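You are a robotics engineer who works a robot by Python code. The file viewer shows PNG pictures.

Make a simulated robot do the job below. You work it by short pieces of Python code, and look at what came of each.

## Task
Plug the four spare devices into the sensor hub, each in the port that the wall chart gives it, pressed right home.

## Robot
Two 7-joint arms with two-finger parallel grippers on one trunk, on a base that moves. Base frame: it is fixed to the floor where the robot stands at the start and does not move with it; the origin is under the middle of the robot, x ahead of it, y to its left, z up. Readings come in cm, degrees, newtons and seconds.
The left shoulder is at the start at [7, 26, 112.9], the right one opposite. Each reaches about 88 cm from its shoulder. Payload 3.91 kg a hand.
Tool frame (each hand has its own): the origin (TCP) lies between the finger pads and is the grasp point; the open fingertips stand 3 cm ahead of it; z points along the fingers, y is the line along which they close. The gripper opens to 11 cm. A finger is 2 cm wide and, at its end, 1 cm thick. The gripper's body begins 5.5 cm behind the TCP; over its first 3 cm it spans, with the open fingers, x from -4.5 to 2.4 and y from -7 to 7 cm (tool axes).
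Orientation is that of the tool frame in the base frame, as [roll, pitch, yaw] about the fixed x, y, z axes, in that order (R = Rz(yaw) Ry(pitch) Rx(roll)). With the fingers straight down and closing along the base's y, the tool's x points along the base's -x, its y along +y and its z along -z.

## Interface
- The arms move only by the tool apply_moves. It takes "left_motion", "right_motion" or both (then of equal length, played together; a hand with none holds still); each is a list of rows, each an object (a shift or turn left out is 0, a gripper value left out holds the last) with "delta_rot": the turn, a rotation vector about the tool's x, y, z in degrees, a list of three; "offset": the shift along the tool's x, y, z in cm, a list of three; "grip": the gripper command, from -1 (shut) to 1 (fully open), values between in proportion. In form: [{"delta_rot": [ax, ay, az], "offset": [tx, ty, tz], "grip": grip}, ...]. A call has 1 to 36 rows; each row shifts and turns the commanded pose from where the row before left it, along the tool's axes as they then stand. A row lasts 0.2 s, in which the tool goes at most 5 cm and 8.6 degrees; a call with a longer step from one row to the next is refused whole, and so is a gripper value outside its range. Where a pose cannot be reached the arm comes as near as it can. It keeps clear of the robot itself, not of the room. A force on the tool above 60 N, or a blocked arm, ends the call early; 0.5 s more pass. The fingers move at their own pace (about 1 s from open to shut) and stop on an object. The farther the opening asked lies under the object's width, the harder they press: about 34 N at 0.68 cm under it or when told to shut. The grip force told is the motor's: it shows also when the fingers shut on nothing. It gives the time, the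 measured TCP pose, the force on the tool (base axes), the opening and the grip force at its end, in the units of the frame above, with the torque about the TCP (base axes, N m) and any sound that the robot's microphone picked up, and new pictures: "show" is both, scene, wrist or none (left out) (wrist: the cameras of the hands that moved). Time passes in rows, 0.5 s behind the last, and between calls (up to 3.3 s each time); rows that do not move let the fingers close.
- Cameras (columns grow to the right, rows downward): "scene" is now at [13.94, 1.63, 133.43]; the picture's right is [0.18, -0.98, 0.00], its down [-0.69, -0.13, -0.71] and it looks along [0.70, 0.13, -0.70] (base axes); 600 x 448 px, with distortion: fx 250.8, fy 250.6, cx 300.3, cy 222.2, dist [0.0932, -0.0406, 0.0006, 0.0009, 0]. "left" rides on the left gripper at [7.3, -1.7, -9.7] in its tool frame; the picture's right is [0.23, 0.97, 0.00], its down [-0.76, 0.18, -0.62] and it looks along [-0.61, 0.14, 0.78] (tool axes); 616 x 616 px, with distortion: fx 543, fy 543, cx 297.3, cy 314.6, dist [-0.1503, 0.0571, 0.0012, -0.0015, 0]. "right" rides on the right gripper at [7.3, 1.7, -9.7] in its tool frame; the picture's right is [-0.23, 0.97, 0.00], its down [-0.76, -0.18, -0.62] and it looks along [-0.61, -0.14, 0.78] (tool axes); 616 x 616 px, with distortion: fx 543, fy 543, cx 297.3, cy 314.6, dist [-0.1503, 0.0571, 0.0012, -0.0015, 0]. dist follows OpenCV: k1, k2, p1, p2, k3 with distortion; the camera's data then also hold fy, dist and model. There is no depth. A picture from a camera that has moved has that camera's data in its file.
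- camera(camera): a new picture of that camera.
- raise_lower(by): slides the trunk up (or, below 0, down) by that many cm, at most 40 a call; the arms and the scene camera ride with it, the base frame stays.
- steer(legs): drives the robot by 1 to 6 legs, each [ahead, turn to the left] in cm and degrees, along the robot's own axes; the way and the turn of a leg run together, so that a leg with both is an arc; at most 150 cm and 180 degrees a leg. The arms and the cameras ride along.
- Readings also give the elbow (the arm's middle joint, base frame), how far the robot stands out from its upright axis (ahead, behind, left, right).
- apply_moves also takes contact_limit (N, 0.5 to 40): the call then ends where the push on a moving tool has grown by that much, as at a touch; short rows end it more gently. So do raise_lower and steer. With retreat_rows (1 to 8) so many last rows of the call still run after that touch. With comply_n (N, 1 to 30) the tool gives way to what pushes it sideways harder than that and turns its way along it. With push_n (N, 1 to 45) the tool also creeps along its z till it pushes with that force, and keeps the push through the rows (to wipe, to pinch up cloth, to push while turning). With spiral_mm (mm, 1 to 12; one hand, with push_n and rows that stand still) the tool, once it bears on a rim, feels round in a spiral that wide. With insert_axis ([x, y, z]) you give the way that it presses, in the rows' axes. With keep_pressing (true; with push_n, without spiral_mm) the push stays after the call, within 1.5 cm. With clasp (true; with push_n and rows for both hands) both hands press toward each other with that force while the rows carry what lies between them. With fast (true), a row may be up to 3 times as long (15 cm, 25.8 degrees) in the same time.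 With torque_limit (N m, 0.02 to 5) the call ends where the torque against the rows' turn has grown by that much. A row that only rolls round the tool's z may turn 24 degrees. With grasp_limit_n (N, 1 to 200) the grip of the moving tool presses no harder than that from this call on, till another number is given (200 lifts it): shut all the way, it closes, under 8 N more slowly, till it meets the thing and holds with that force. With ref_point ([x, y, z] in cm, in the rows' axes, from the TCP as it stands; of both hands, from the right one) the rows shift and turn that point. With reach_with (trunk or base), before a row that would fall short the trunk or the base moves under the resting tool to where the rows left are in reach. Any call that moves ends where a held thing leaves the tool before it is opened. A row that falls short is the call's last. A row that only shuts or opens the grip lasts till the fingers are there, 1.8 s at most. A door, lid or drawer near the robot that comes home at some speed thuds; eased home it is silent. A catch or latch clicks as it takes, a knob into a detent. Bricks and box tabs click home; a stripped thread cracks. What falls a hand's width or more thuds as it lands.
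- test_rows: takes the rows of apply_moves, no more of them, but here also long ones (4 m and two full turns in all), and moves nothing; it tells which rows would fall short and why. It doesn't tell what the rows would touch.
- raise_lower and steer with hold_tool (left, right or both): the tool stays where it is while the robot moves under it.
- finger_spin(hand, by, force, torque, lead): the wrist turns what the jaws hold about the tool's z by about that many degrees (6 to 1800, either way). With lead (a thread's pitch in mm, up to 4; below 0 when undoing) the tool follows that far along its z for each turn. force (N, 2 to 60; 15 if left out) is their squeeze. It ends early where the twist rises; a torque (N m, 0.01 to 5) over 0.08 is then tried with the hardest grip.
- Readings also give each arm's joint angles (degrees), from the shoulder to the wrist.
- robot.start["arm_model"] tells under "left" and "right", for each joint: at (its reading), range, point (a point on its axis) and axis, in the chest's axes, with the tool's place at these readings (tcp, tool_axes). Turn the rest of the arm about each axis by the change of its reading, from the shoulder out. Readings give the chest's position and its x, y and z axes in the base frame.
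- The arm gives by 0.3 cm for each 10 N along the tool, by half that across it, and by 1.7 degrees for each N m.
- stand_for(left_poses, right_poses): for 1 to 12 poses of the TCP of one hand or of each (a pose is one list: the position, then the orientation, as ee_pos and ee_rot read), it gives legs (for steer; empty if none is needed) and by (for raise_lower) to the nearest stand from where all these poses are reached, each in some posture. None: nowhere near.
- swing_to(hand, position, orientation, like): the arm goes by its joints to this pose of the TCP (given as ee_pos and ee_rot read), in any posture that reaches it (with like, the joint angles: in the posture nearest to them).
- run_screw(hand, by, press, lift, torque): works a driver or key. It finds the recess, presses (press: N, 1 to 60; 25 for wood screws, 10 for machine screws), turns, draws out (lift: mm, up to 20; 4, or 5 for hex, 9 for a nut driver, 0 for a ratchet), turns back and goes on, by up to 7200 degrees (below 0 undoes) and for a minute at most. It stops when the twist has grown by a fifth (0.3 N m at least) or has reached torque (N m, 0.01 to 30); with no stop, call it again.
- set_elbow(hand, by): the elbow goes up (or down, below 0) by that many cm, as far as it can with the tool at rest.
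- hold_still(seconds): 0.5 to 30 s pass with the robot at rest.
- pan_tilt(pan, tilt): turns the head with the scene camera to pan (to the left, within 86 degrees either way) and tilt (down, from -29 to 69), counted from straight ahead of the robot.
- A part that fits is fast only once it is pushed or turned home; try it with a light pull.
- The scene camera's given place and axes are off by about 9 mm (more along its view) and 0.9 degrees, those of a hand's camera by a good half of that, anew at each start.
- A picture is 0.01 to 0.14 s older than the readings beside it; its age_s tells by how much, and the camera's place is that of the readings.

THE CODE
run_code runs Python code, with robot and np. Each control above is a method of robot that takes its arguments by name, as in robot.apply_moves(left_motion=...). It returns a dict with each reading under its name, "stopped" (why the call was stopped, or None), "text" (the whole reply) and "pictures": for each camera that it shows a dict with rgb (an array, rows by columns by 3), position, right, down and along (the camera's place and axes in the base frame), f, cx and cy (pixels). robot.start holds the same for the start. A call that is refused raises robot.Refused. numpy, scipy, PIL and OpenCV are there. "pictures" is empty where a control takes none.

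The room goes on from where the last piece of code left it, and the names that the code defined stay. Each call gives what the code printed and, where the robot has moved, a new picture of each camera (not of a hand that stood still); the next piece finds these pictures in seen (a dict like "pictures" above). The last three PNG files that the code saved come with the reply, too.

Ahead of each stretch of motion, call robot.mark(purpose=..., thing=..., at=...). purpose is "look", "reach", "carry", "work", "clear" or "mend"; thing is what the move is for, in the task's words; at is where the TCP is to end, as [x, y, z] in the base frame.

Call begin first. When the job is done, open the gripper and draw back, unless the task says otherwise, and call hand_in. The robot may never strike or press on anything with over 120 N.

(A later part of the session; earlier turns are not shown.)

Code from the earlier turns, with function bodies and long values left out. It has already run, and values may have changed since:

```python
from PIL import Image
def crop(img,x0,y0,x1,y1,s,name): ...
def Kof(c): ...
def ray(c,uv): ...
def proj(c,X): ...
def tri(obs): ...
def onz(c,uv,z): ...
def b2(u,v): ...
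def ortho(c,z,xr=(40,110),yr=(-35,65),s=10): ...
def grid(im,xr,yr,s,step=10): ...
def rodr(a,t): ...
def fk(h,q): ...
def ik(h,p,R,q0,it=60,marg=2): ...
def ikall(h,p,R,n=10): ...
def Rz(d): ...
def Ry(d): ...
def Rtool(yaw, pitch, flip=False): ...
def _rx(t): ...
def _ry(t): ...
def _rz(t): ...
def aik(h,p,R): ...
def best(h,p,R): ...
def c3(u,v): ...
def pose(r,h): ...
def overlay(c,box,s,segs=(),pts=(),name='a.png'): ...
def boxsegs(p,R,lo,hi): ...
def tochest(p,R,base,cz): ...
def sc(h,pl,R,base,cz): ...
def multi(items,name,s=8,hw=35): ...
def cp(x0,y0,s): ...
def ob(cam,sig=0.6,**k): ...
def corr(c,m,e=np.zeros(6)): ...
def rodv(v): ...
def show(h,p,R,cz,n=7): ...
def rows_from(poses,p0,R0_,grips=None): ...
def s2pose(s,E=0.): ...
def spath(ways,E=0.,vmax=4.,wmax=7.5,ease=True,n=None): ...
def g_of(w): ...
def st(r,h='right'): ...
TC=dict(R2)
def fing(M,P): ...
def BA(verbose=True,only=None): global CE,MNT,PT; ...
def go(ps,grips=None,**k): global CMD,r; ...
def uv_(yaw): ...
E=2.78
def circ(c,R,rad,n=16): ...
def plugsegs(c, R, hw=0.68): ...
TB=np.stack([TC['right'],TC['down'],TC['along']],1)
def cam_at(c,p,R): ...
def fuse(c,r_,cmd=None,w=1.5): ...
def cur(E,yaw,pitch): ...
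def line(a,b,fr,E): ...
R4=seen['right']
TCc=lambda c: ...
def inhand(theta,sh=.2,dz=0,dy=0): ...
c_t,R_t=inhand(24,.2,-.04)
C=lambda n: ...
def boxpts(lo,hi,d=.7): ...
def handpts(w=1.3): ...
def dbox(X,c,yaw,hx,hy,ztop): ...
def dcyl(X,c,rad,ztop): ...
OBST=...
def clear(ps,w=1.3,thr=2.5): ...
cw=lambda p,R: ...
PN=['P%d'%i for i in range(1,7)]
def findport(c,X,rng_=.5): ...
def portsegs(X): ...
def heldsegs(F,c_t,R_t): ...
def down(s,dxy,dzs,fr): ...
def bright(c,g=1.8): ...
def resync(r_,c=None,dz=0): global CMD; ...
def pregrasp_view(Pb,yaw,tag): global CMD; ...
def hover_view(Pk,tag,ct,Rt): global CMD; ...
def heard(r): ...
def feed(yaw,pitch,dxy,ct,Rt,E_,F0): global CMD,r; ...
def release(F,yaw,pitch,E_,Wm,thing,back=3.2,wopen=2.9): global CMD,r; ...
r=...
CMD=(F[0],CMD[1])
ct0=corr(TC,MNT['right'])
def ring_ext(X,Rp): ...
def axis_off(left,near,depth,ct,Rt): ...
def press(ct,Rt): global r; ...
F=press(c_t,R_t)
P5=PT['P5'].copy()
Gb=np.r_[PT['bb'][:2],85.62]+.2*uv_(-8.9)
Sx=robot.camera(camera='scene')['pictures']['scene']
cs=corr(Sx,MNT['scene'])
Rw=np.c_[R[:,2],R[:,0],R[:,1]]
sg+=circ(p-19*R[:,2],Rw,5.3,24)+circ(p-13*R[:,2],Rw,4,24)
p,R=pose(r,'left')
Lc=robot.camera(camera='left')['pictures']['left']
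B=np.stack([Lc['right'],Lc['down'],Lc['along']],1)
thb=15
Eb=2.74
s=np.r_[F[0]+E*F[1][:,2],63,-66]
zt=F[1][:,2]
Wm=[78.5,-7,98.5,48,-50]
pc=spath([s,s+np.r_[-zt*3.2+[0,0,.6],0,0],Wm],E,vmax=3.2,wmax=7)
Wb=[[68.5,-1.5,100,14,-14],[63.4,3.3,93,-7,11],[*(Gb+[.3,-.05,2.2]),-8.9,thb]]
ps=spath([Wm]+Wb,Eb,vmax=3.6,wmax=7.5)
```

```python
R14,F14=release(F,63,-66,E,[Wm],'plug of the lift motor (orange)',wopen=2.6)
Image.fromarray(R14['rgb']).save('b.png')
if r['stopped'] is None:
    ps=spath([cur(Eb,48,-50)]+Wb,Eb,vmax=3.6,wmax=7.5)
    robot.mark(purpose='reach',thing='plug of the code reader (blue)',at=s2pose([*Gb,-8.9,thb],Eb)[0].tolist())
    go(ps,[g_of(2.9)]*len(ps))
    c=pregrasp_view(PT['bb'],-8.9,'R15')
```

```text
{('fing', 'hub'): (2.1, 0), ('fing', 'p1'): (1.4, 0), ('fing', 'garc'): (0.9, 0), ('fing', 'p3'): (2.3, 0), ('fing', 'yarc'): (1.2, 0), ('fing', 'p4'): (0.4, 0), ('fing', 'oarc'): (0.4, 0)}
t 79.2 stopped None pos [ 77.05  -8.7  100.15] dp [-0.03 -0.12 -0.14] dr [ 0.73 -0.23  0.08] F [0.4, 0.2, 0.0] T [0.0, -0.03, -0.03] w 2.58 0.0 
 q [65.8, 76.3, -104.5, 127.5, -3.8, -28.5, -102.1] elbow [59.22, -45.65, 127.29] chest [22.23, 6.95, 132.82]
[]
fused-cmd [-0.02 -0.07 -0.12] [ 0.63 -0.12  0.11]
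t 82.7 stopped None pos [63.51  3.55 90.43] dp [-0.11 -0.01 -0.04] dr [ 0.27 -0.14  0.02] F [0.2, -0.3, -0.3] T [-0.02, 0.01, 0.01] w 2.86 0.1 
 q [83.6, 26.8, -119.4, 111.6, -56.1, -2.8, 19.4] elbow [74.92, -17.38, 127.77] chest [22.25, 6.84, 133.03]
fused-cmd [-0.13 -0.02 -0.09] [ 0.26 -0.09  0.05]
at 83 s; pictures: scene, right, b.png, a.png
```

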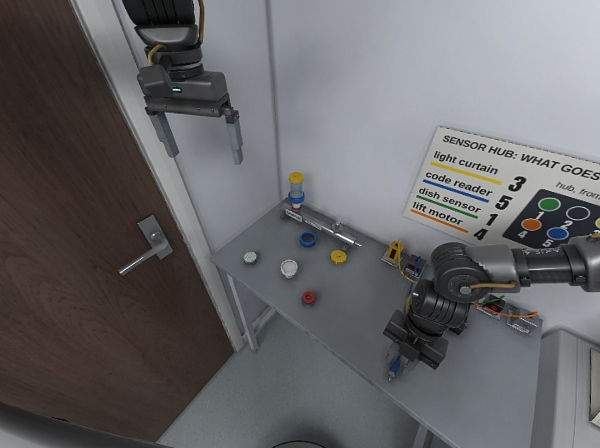

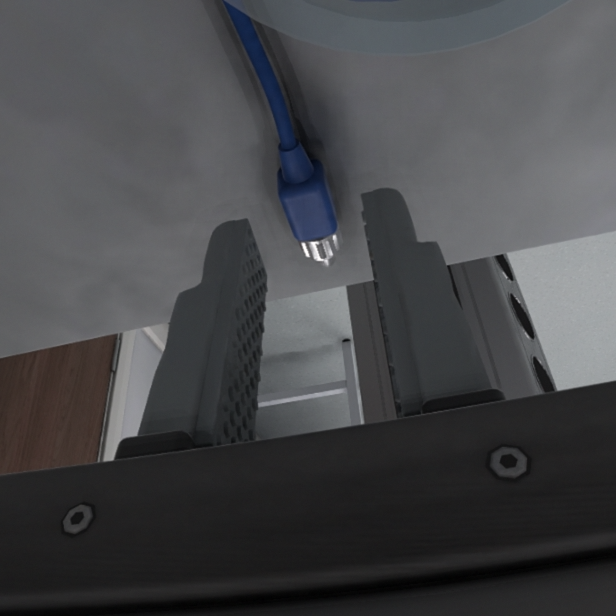

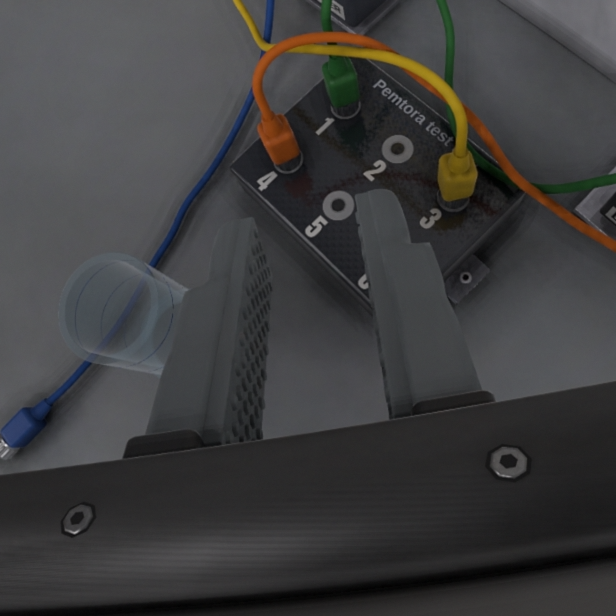

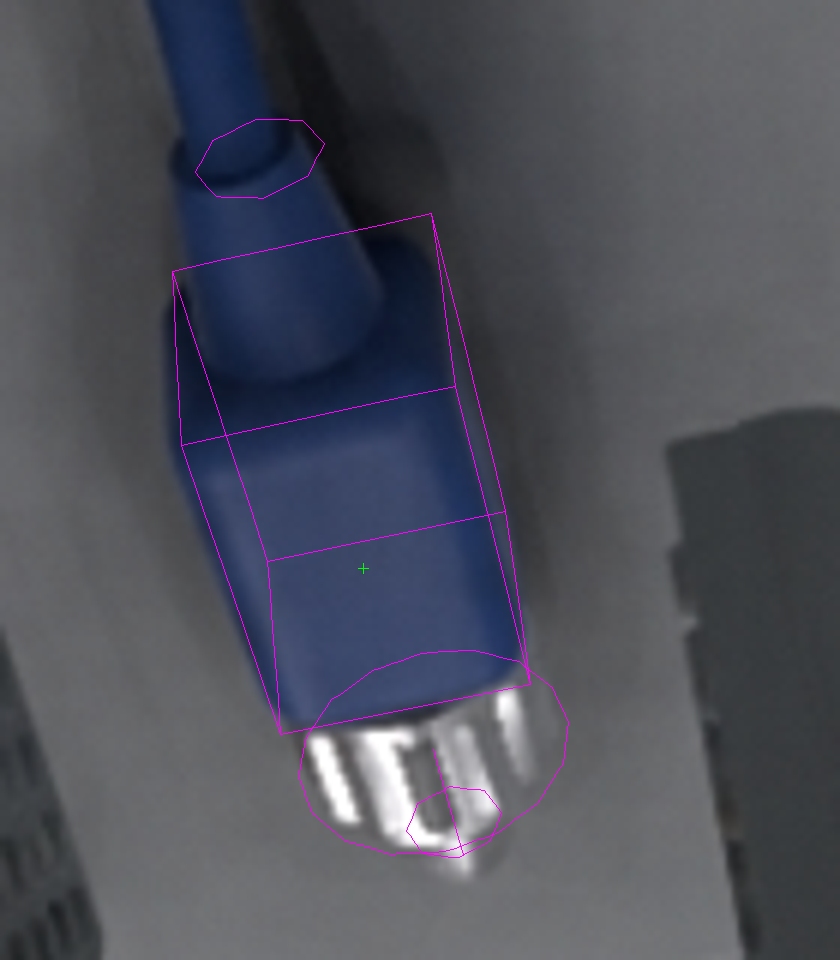

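```python
Rr_=np.array([[0,0,1],[1,0,0],[0,1,0.]]).T
c14=corr(cam_at(R14,*F14),MNT['right'])
overlay(c14,(40,230,200,390),5,circ(np.r_[PT['gf'][:2],93.25],Rr_,2.1,32),[],'b.png')
a=np.linspace(0,2*np.pi,400)
for zt_,rad in ((93.25,2.1),(93.25,2.0),(93.6,2.0),(92.9,2.1)):
    X=np.c_[PT['gf'][0]+rad*np.cos(a),PT['gf'][1]+rad*np.sin(a),a*0+zt_];Xc=(X-c['position']);k=(Xc@c['along']>1)&(np.abs(Xc@c['down'])<.8*(Xc@c['along']));U=proj(c,X[k]);print(zt_,rad,U[U[:,1].argmax()])
print('cam z at grasp',(lambda p,R:(p+R@TC['position']))(*s2pose([*Gb,-8,thb],Eb)))
```

```text
93.25 2.1 [391.2   25.84]
93.25 2.0 [392.55  14.71]
93.6 2.0 [400.   32.7]
92.9 2.1 [384.62   9.32]
cam z at grasp [72.53  0.59 95.78]
at 83 s; pictures: b.png
```

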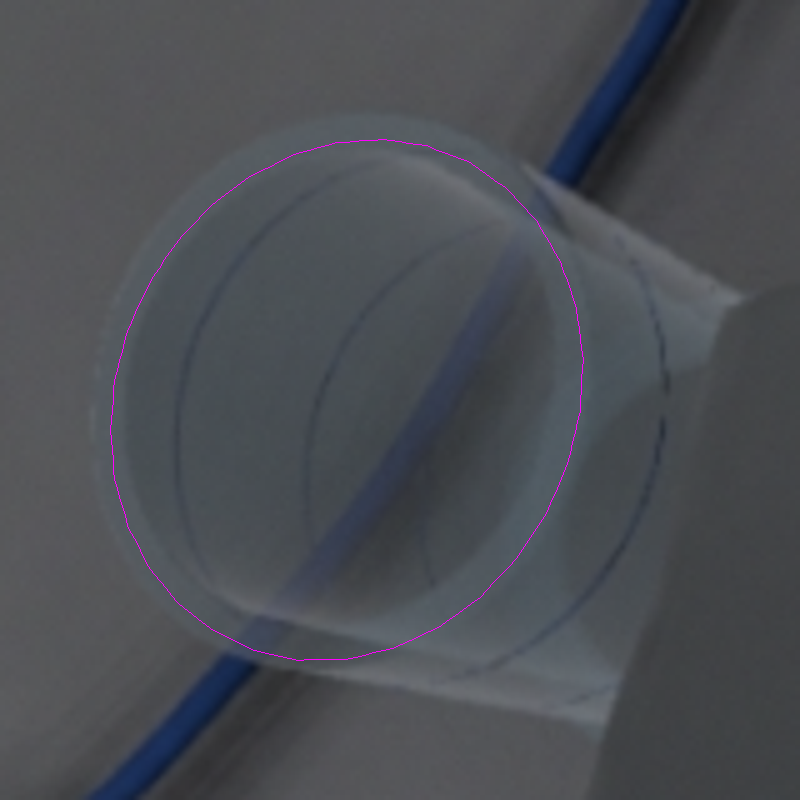

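```python
Gb2=Gb+[.03,.07,0.02]
ps=line(cur(Eb,-8.9,thb),[*Gb2,-8,thb],[.2,.42,.64,.8,.9,.96,1],Eb)
go(ps,contact_limit=3)
Rb=Rtool(0,thb,1).T;cb_t=np.array([0,0,Eb])+Rb@np.array([-.2,0,-.04]);Rb_t=Rb
if r['stopped'] is None:
    r=robot.apply_moves(right_motion=[{'grip':-1}],show='wrist');st(r)
    Rb_=r['pictures']['right']
    overlay(TCc(Rb_),(250,170,370,330),6,plugsegs(cb_t,Rb_t,.65),[],'a.png');a=np.array(Image.open('a.png'))
    overlay(TCc(R4),(250,170,370,330),6,plugsegs(c_t,R_t,.65),[],'a.png');Image.fromarray(np.hstack([a,np.array(Image.open('a.png'))])).save('a.png')
```

```text
t 84.5 stopped None pos [63.3   3.56 88.35] dp [-0.05 -0.13  0.06] dr [ 0.27 -0.14  0.12] F [1.1, -0.3, -0.6] T [0.01, -0.02, 0.0] w 2.86 0.0 
 q [81.1, 25.8, -120.1, 108.9, -55.0, -4.0, 16.6] elbow [74.86, -17.06, 126.03] chest [22.24, 6.87, 133.03]
t 85.3 stopped None pos [63.32  3.73 88.35] dp [-0.03  0.04  0.06] dr [ 0.27 -0.14  0.12] F [-0.5, -0.5, 0.3] T [0.0, 0.04, -0.03] w 1.27 33.9 
 q [81.2, 25.8, -120.0, 109.0, -55.1, -3.9, 16.7] elbow [74.77, -17.0, 126.31] chest [22.25, 6.87, 133.03]
at 85 s; pictures: scene, right, a.png
```

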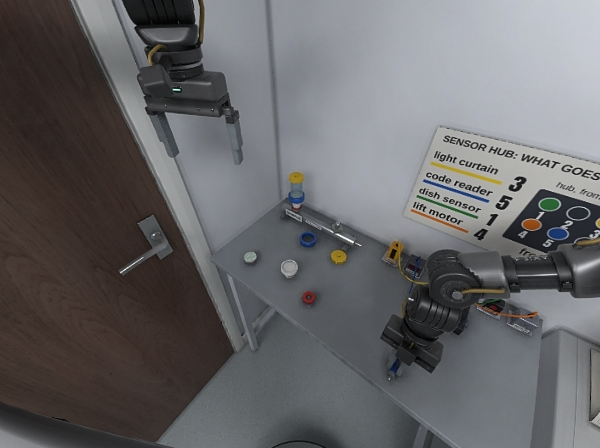

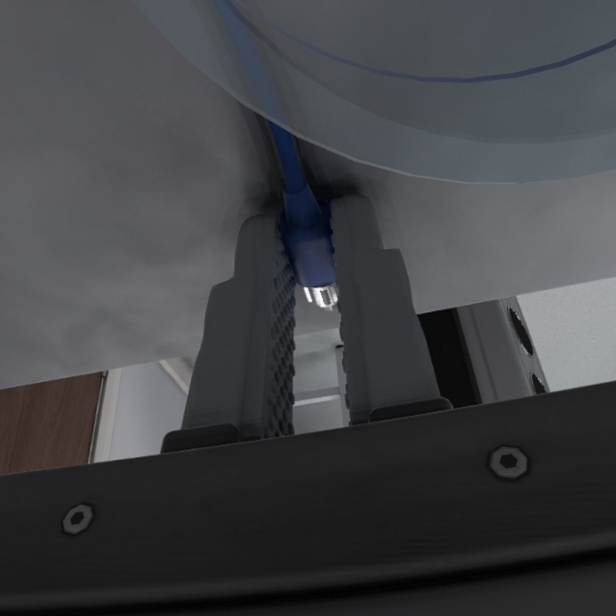

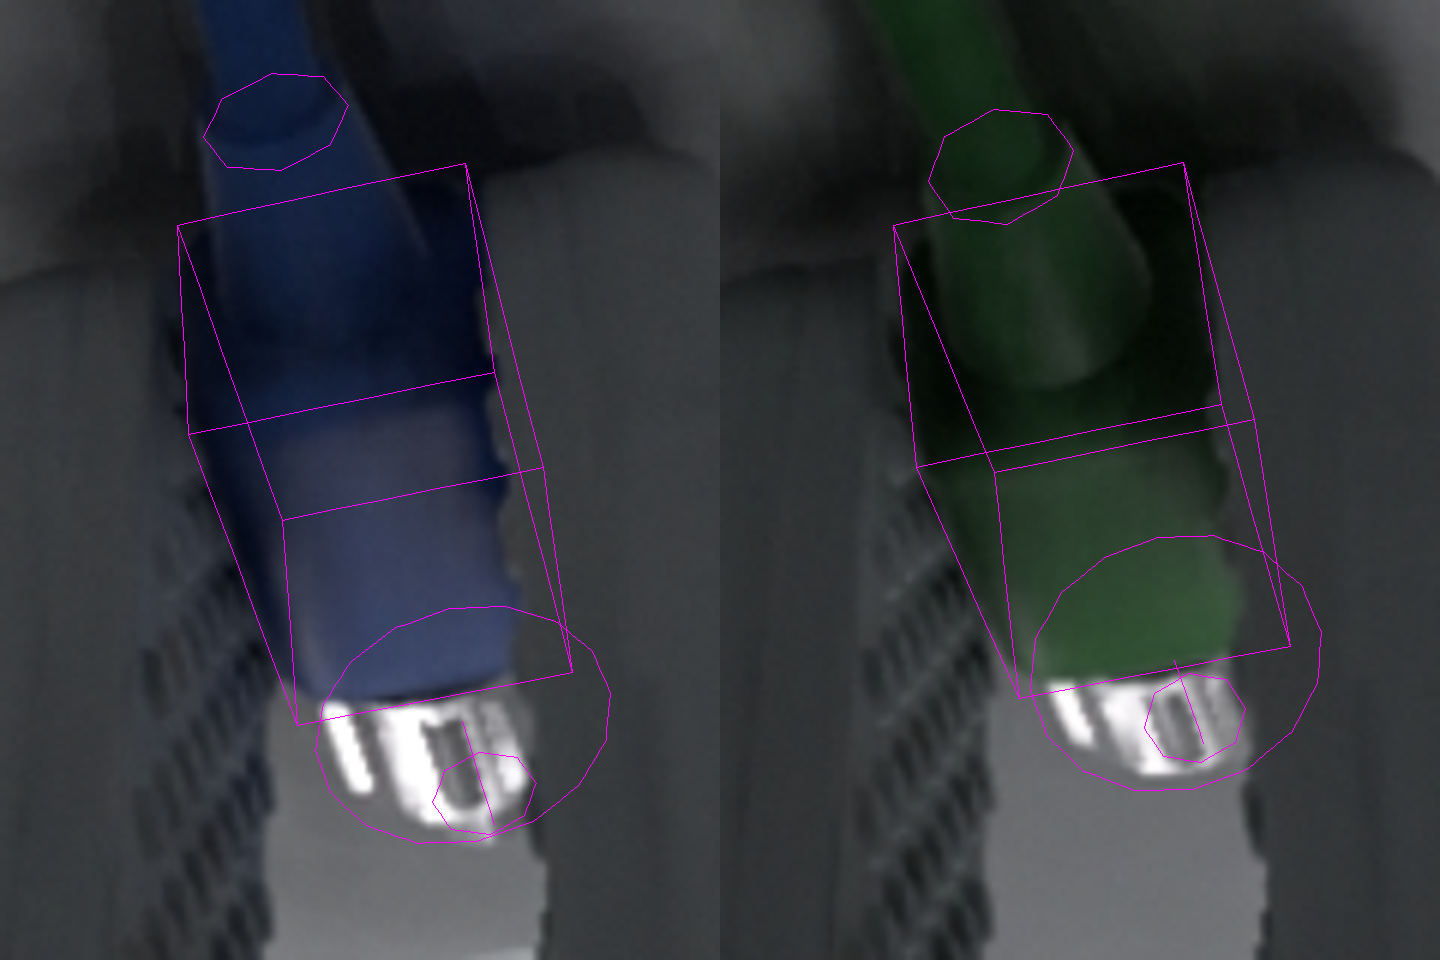

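```python
F=fuse(Rb_,r,CMD,1.5);CMD=(F[0],CMD[1])
OBST['glass']=lambda X:dcyl(X,PT['gf'],2.3,93.5)
pit=thb-90
Wt=[80,-1.5,104.5,42,-60]
pa=spath([cur(Eb,-8,thb),[64.3,4.6,92,-6,12],[71.5,4.8,102,12,-18],Wt],Eb,vmax=3.2,wmax=6.5)
pb=spath([Wt,[82.1,-3.3,99.5,52,-73],[P5[0],P5[1],92.7,53,pit]],Eb,vmax=2.6,wmax=6)
anc=np.array([93.85,5.87,90.5])
print(len(pa),len(pb),clear(pa,thr=4),clear(pb,thr=3),clear([s2pose([P5[0],P5[1],90.05,53,pit-2],Eb)],thr=3),np.round([np.linalg.norm(p+Eb*R[:,2]-anc) for p,R in pa+pb]))
print(robot.test_rows(right_motion=rows_from(pa+pb+[s2pose([P5[0],P5[1],89,53,pit],Eb)],*CMD))['text'])
```

```text
18 8 {('fing', 'table'): (1.5, 0), ('body', 'glass'): (3.4, 0), ('cam', 'glass'): (2.1, 0)} {('fing', 'yarc'): (2.0, 6), ('fing', 'garc'): (2.5, 6), ('fing', 'oarc'): (2.3, 7), ('fing', 'p3'): (2.4, 7), ('fing', 'p4'): (2.0, 7)} {('fing', 'hub'): (1.3, 0), ('fing', 'garc'): (2.6, 0), ('fing', 'p3'): (2.2, 0), ('fing', 'yarc'): (2.0, 0), ('fing', 'p4'): (1.8, 0), ('fing', 'oarc'): (2.3, 0), ('body', 'table'): (2.5, 0), ('body', 'hub'): (3.0, 0)} [31. 30. 30. 29. 28. 27. 26. 26. 25. 24. 24. 23. 22. 22. 22. 21. 21. 21. 21. 20. 19. 18. 17. 16. 15. 15.]
every row is in reach
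at 85 s; pictures: scene
```

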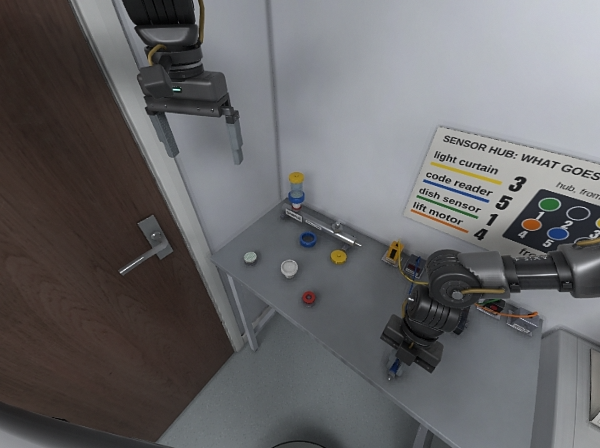

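```python
robot.mark(purpose='carry',thing='plug of the code reader (blue) to port 5',at=pb[-1][0].tolist())
go(pa)
crop(robot.camera(camera='scene')['pictures']['scene']['rgb'],370,220,540,380,6,'a.png')
```

```text
t 89.4 stopped None pos [ 78.3   -3.08 105.85] dp [ 0.06  0.01 -0.02] dr [-0.04 -0.03  0.31] F [0.1, -0.3, -0.4] T [0.01, 0.02, 0.01] w 1.27 33.7 
 q [53.7, 70.6, -85.7, 133.3, -0.4, -43.2, -103.0] elbow [60.97, -43.58, 123.91] chest [22.26, 6.9, 132.88]
at 89 s; pictures: scene, right, a.png
```

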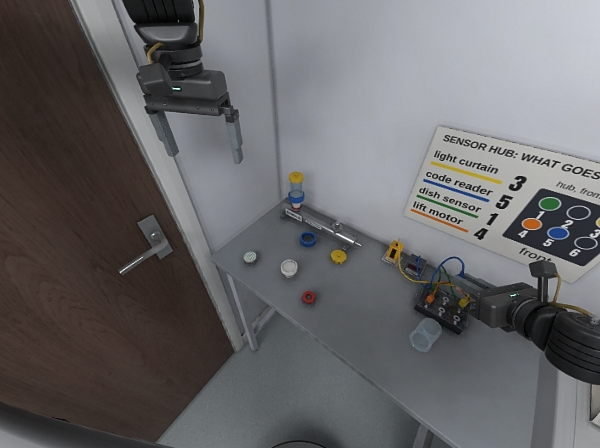

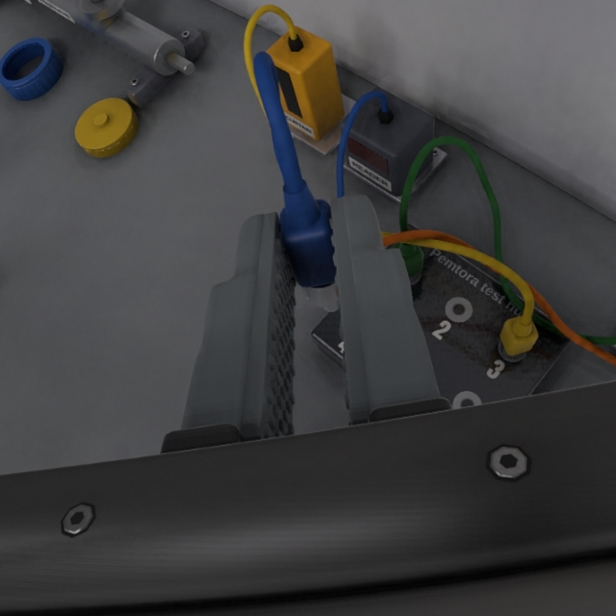

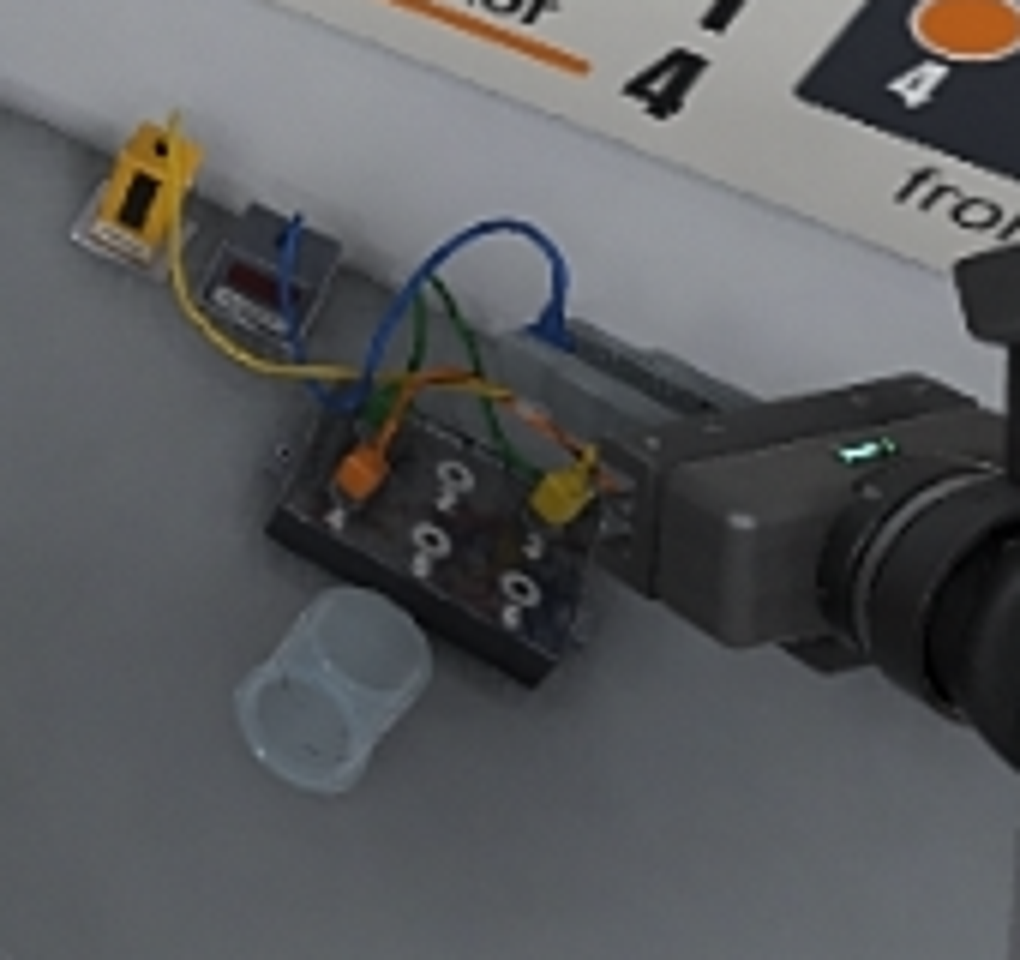

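```python
go(pb)
Fh,ch=hover_view(P5,'',cb_t,Rb_t)
crop(robot.camera(camera='scene')['pictures']['scene']['rgb'],370,220,540,380,6,'b.png')
```

```text
t 91.4 stopped None pos [80.39 -5.24 93.43] dp [-0.24  0.15  0.02] dr [-0.08  0.06  0.1 ] F [-0.3, -0.4, -0.7] T [0.0, 0.02, -0.01] w 1.27 33.7 
 q [33.1, 62.9, -88.0, 103.7, 30.2, -1.8, -123.7] elbow [58.68, -41.92, 116.32] chest [22.25, 6.91, 132.88]
fused-cmd [-0.24  0.11 -0.  ] [-0.13  0.1   0.08]
tip [82.   -3.15 89.59] port [82.23 -3.28 87.92] pred px [[348.29 334.17]]
at 91 s; pictures: scene, right, a.png, b.png
```

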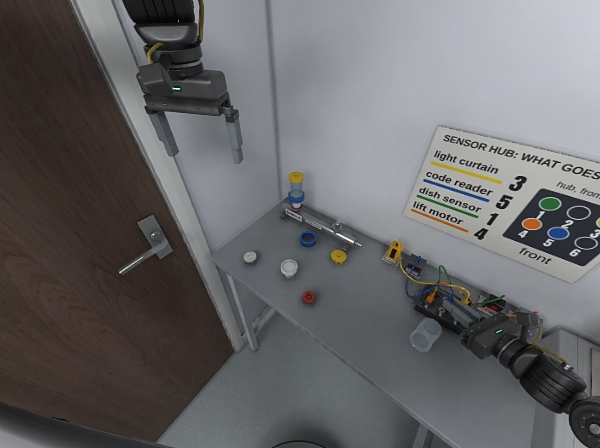

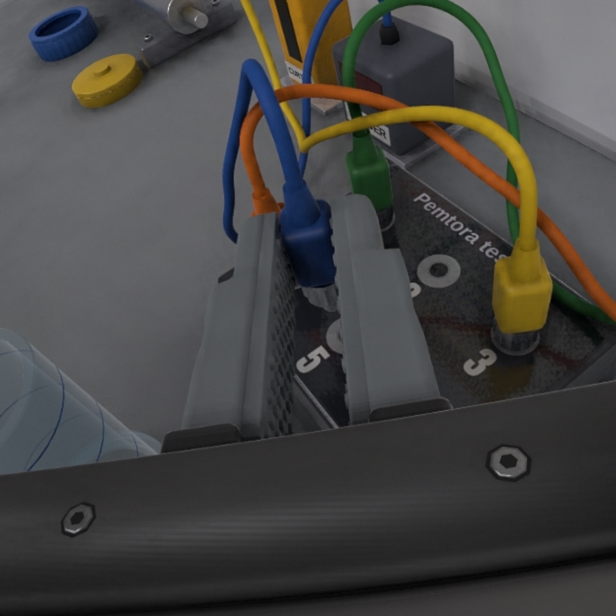

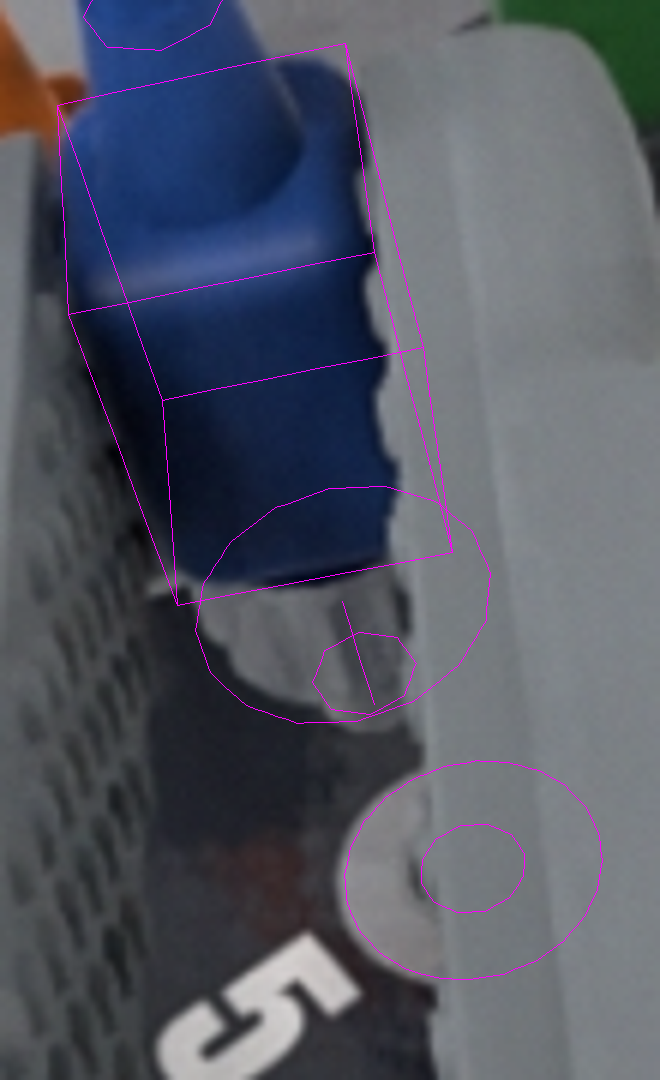

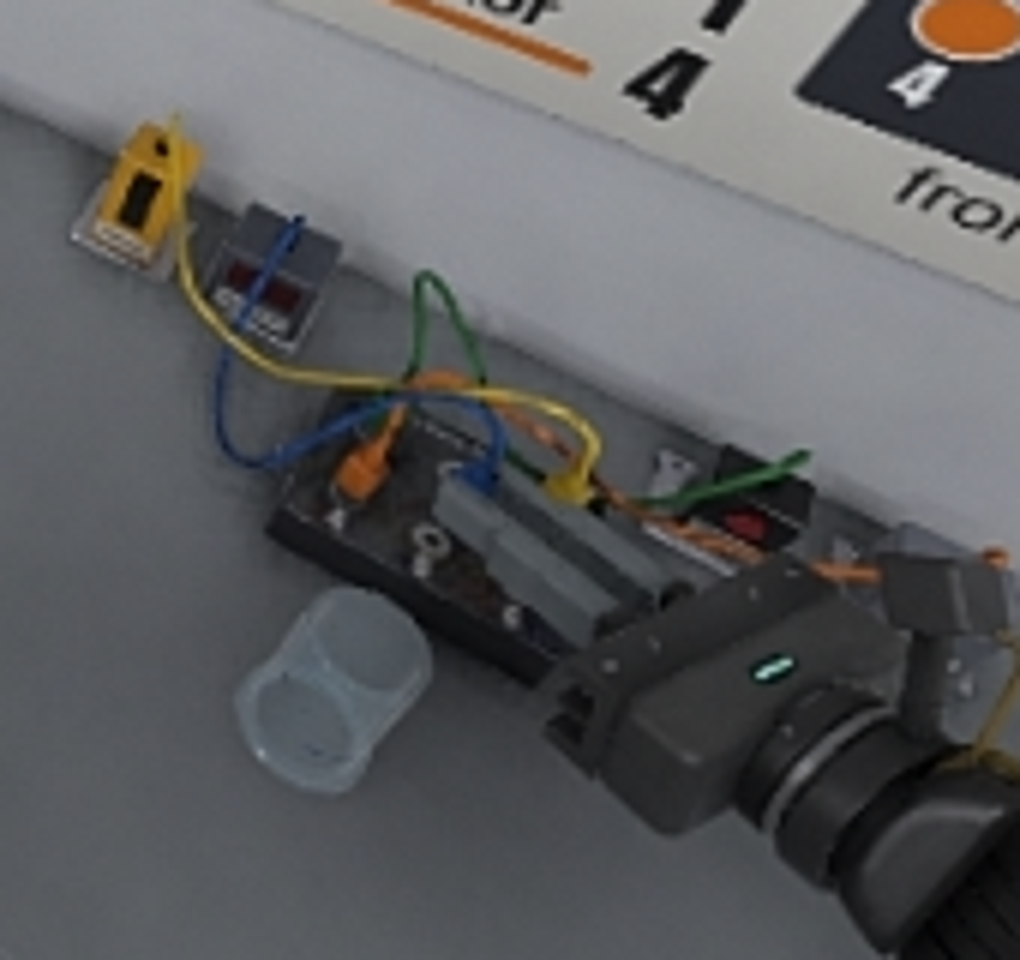

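```python
e=cp(270,190,6)
d=axis_off(e(337,0)[0],e(0,985)[1],2.9+(89.59-87.92),cb_t,Rb_t);print('blue hover',d)
uv,sc_,Y=findport(dict(ch,rgb=seen['right']['rgb']),PT['P2']);print('P2 check',sc_,Y-PT['P2'])
d=d-np.array([.035,-.03]);W_=Fh[1]@Rb_t;sh=d[0]*W_[:,1]+d[1]*W_[:,2];print('shift',sh)
assert np.linalg.norm(sh)<.4
robot.mark(purpose='work',thing='plug of the code reader (blue) into port 5',at=s2pose([P5[0],P5[1],90.15,53,pit],Eb)[0].tolist())
tip=feed(53,pit,sh[:2],cb_t,Rb_t,Eb,Fh)
Fm=fuse(r['pictures']['right'],r)
cc=dict(ct0,rgb=bright(r['pictures']['right']))
Xp=cb_t-(2.9+tip[2]-87.92)*Rb_t[:,0]+.035*Rb_t[:,1]
overlay(cc,(270,230,370,350),7,circ(Xp,Rb_t,.73,24),[],'a.png')
```

```text
blue hover [-0.21 -0.01]
P2 check 0.91007483 [0.01 0.02 0.  ]
shift [ 0.18 -0.17  0.  ]
t 93.7 stopped stopped in row 8 (right hand): the force on the tool changed by as much as was asked; the commanded pose now lies on the row's line, as far along as the tool got pos [80.69 -5.47 91.5 ] dp [-0.13  0.09  0.26] dr [0.3  0.23 0.15] F [-3.6, 1.2, -0.2] T [0.07, 0.09, 0.07] w 1.27 34.4 
 q [33.3, 61.0, -90.1, 99.5, 32.0, 0.9, -122.4] elbow [58.73, -41.19, 115.45] chest [22.11, 6.87, 132.95]
["stopped in row 8 (right hand): the force on the tool changed by as much as was asked; the commanded pose now lies on the row's line, as far along as the tool got"]
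tip [82.26 -3.22 87.69]
at 94 s; pictures: scene, right, a.png
```

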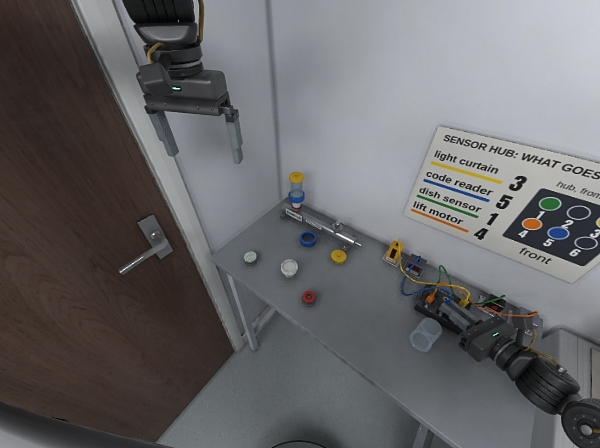

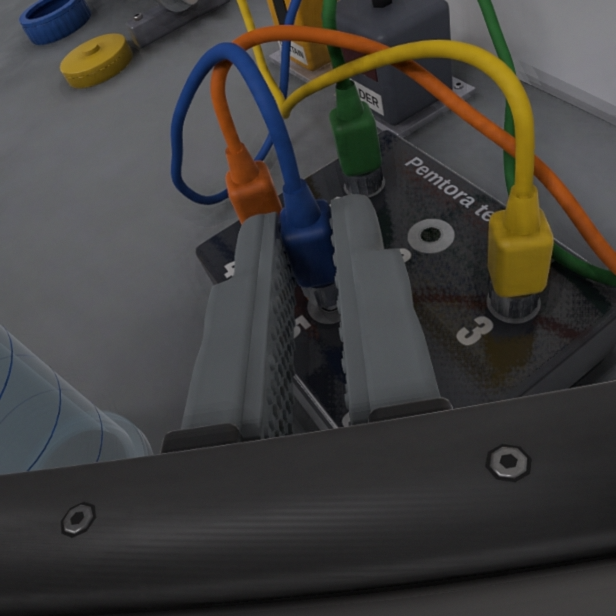

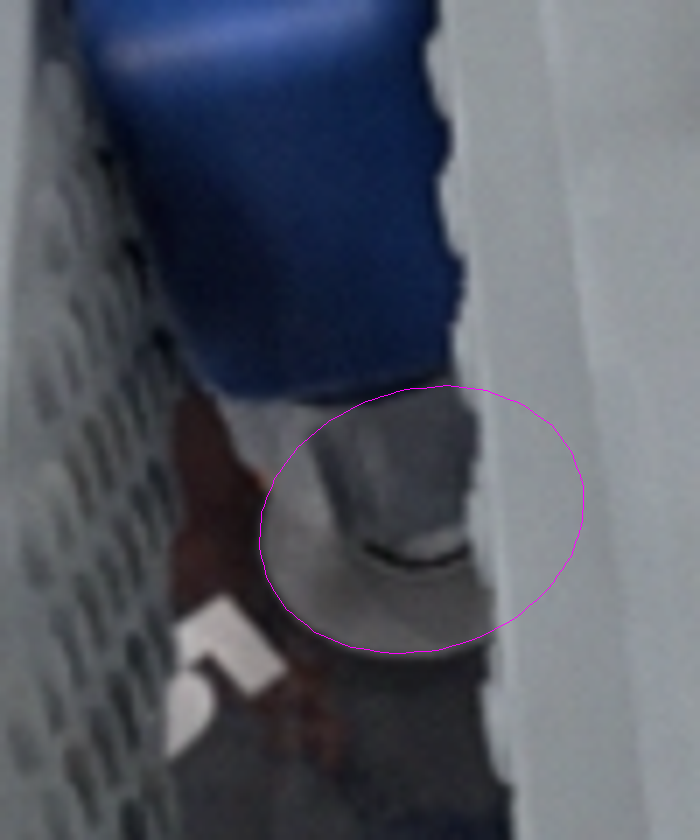

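```python
F=press(cb_t,Rb_t)
```

```text
t 95.5 stopped None pos [80.69 -5.52 90.9 ] dp [-0.13  0.04 -0.34] dr [ 1.59 -0.88  0.37] F [-6.8, -2.1, 25.9] T [0.36, -0.09, 0.1] w 1.27 34.3 
 q [31.9, 59.5, -89.7, 96.4, 34.1, 3.5, -122.2] elbow [58.58, -40.43, 114.34] chest [21.7, 6.97, 132.82]
['heard: snap']
tip [82.29 -3.24 87.09]
t 96.8 stopped None pos [80.83 -5.55 90.92] dp [ 0.01  0.01 -0.32] dr [-0.19  0.41  0.47] F [-1.8, 1.7, -6.1] T [-0.06, 0.15, 0.06] w 1.27 34.2 
 q [32.8, 60.5, -89.8, 98.8, 31.7, 0.8, -122.8] elbow [58.51, -40.97, 114.87] chest [22.23, 6.98, 132.72]
[]
tip [82.32 -3.24 87.08]
at 97 s; pictures: scene, right, a.png
```

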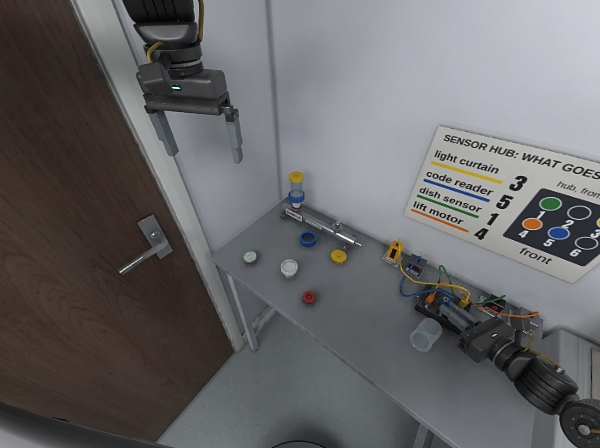

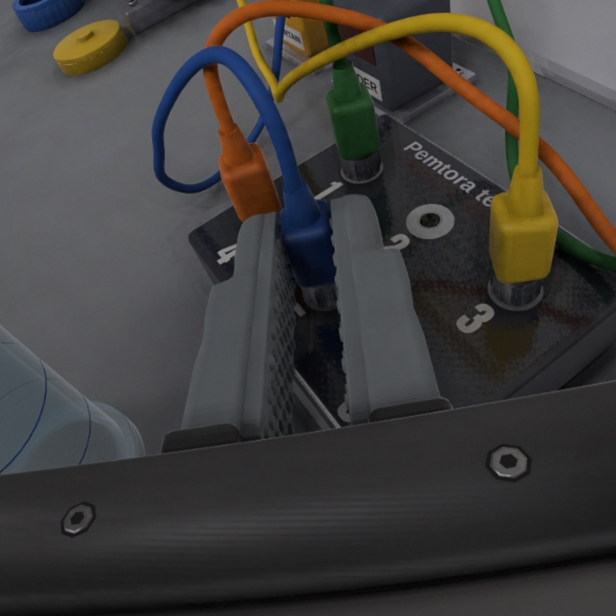

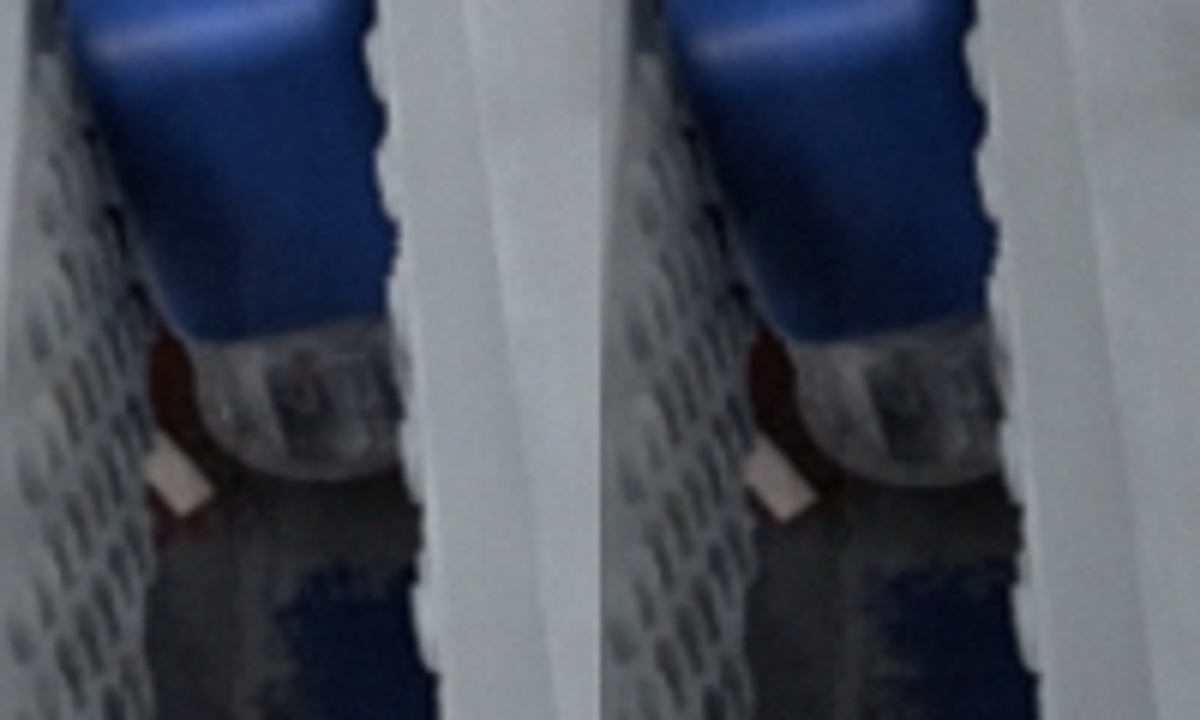

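```python
fz=-r['right_force'][2]/18.5
CMD=(F[0]+np.array([.04,-.03,fz]),F[1])
s=np.array(cur(Eb,53.4,pit));s[2]-=fz;zt=CMD[1][:,2]
rel=[s2pose(s,Eb)]
pc=spath([s,s+np.r_[-zt*3.2+[0,0,.8],0,0],[77,-11.5,97,51,-66],[74.5,-15,102,49,-58]],Eb,vmax=3,wmax=6)
ws=[2.6]*4+list(np.linspace(3.5,11,len(pc)-4))
OBST['p5']=lambda X:dcyl(X,PT['P5'],.9,92.2)
for q,w in zip(pc,ws):print(round(w,1),clear([q],w,2))
ok=robot.test_rows(right_motion=rows_from(rel+pc,*CMD))['text'];print(ok)
```

```text
2.6 {('fing', 'hub'): (2.0, 0), ('fing', 'p3'): (2.0, 0), ('fing', 'yarc'): (1.8, 0), ('fing', 'p5'): (0.4, 0)}
2.6 {}
2.6 {}
2.6 {}
3.5 {}
6.0 {}
8.5 {}
11.0 {}
every row is in reach
at 97 s; pictures: scene
```

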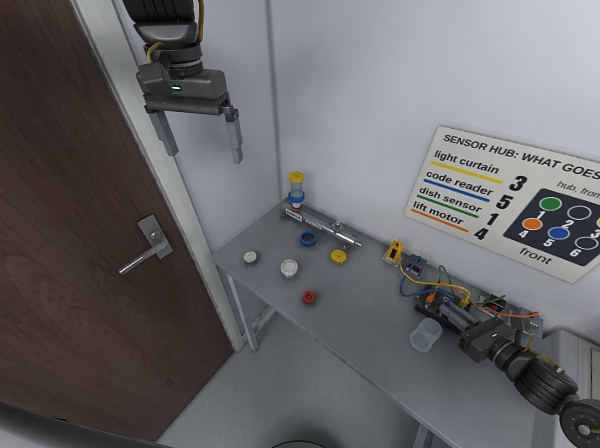

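```python
robot.mark(purpose='clear',thing='plug of the code reader (blue)',at=pc[-1][0].tolist())
go(rel*3+pc,[None,g_of(2.6),g_of(2.6)]+[g_of(w) for w in ws],show='both');print(heard(r))
Rf=r['pictures']['right'];Ff=fuse(Rf,r);cf=corr(cam_at(Rf,*Ff),MNT['right']);cf['rgb']=bright(Rf,1.6)
U=proj(cf,[PT[k] for k in PN]);print(U)
x0=int(max(0,U[:,0].min()-70));y0=int(max(0,U[:,1].min()-90))
crop(cf['rgb'],x0,y0,min(616,x0+280),y0+230,4.5,'a.png')
Sf=r['pictures']['scene'];cs=corr(Sf,MNT['scene'])
overlay(cs,(200,160,560,400),3.5,circ(np.r_[PT['gf'][:2],85.1],Rr_,2.3,24),[PT['red'],PT['white'],PT['ycap']],'b.png')
```

```text
t 99.7 stopped None pos [ 72.9  -16.95 103.07] dp [-0.08 -0.2  -0.38] dr [ 0.21 -0.53 -0.13] F [-0.3, 0.0, 0.7] T [0.02, 0.0, -0.04] w 11.0 0.0 
 q [35.1, 92.8, -86.1, 131.3, 14.9, -12.8, -116.5] elbow [50.95, -51.11, 132.18] chest [22.19, 6.95, 132.74]
[]
[[299.74  75.81]
 [337.43 104.03]
 [378.57 135.43]
 [253.   113.86]
 [289.1  144.23]
 [328.74 178.04]]
at 100 s; pictures: scene, right, a.png, b.png
```

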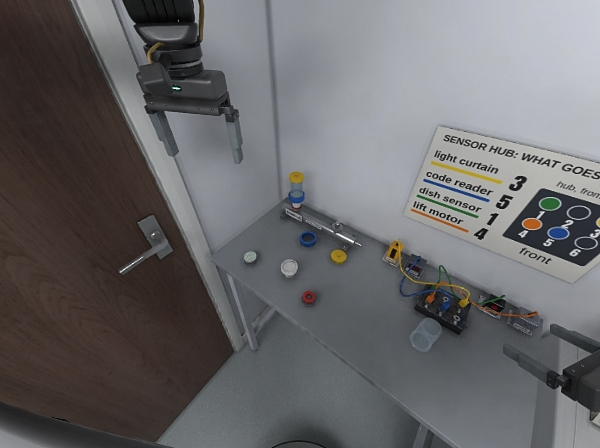

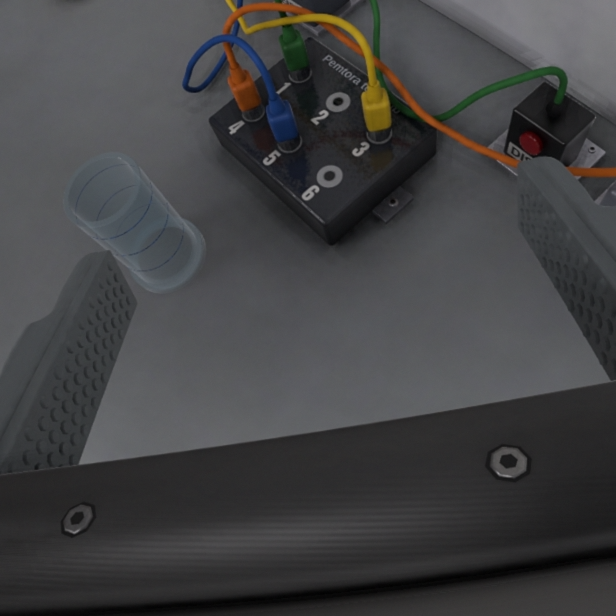

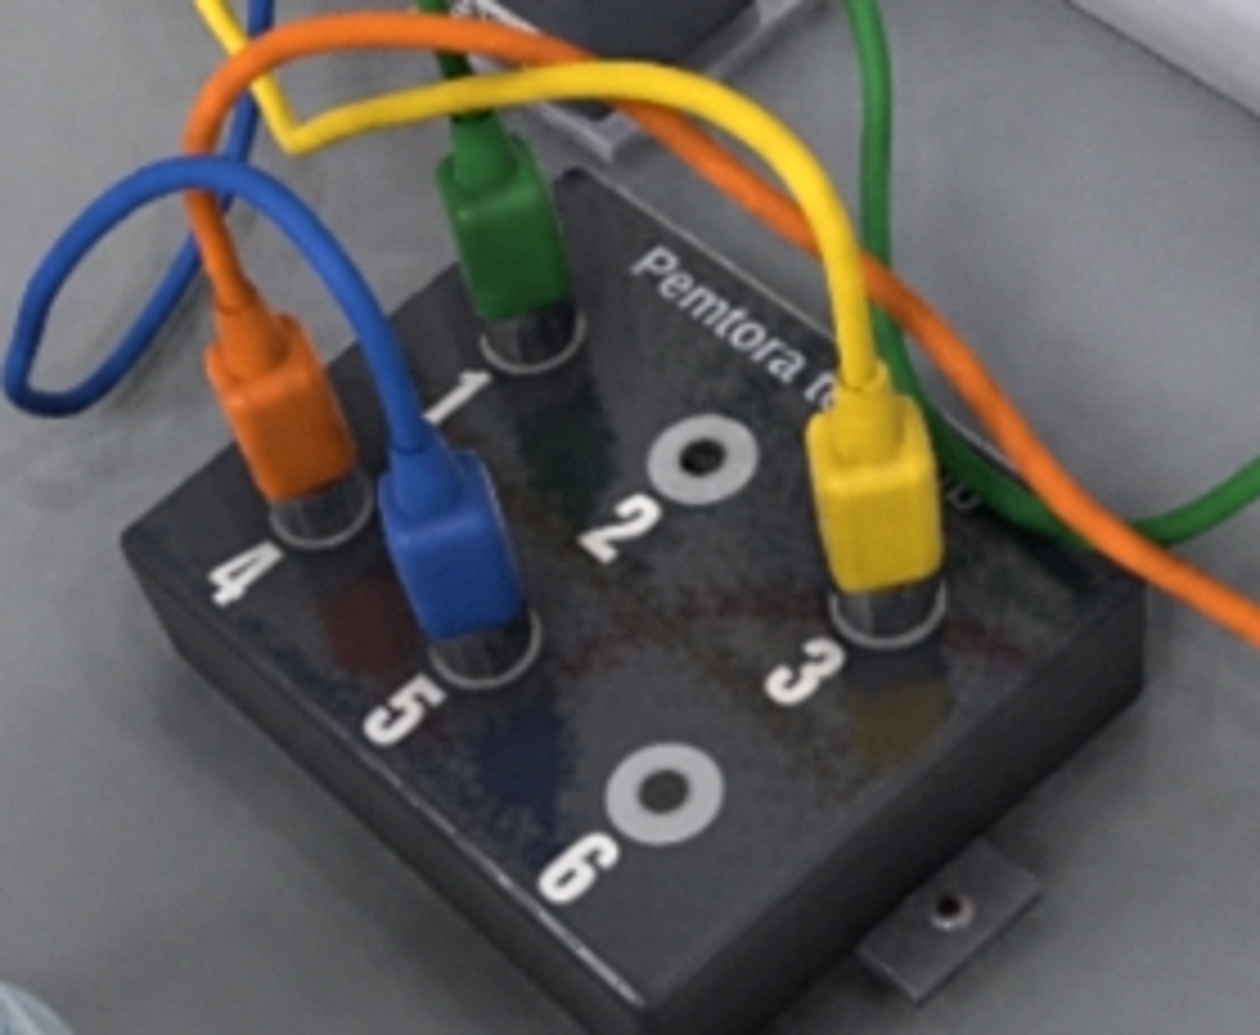

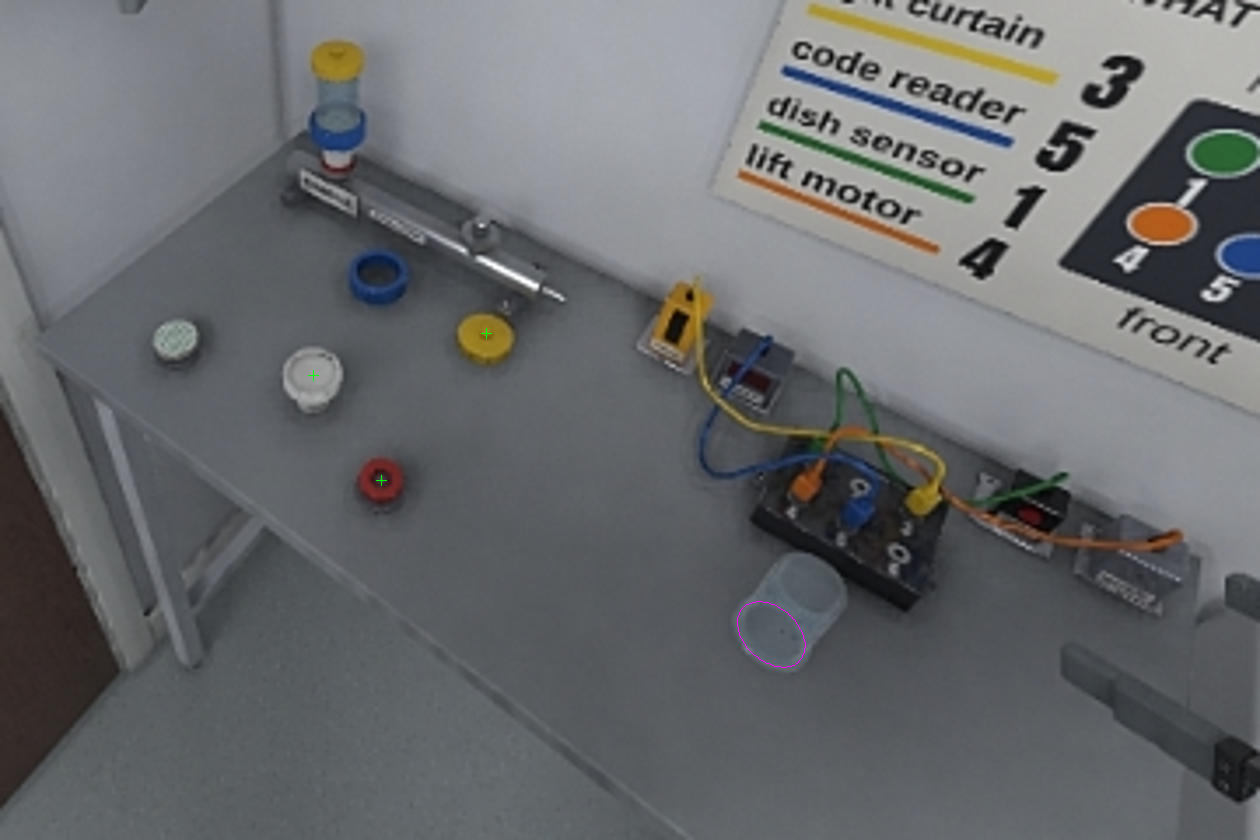

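Request:
hand_in()

```text
Handed in.
```

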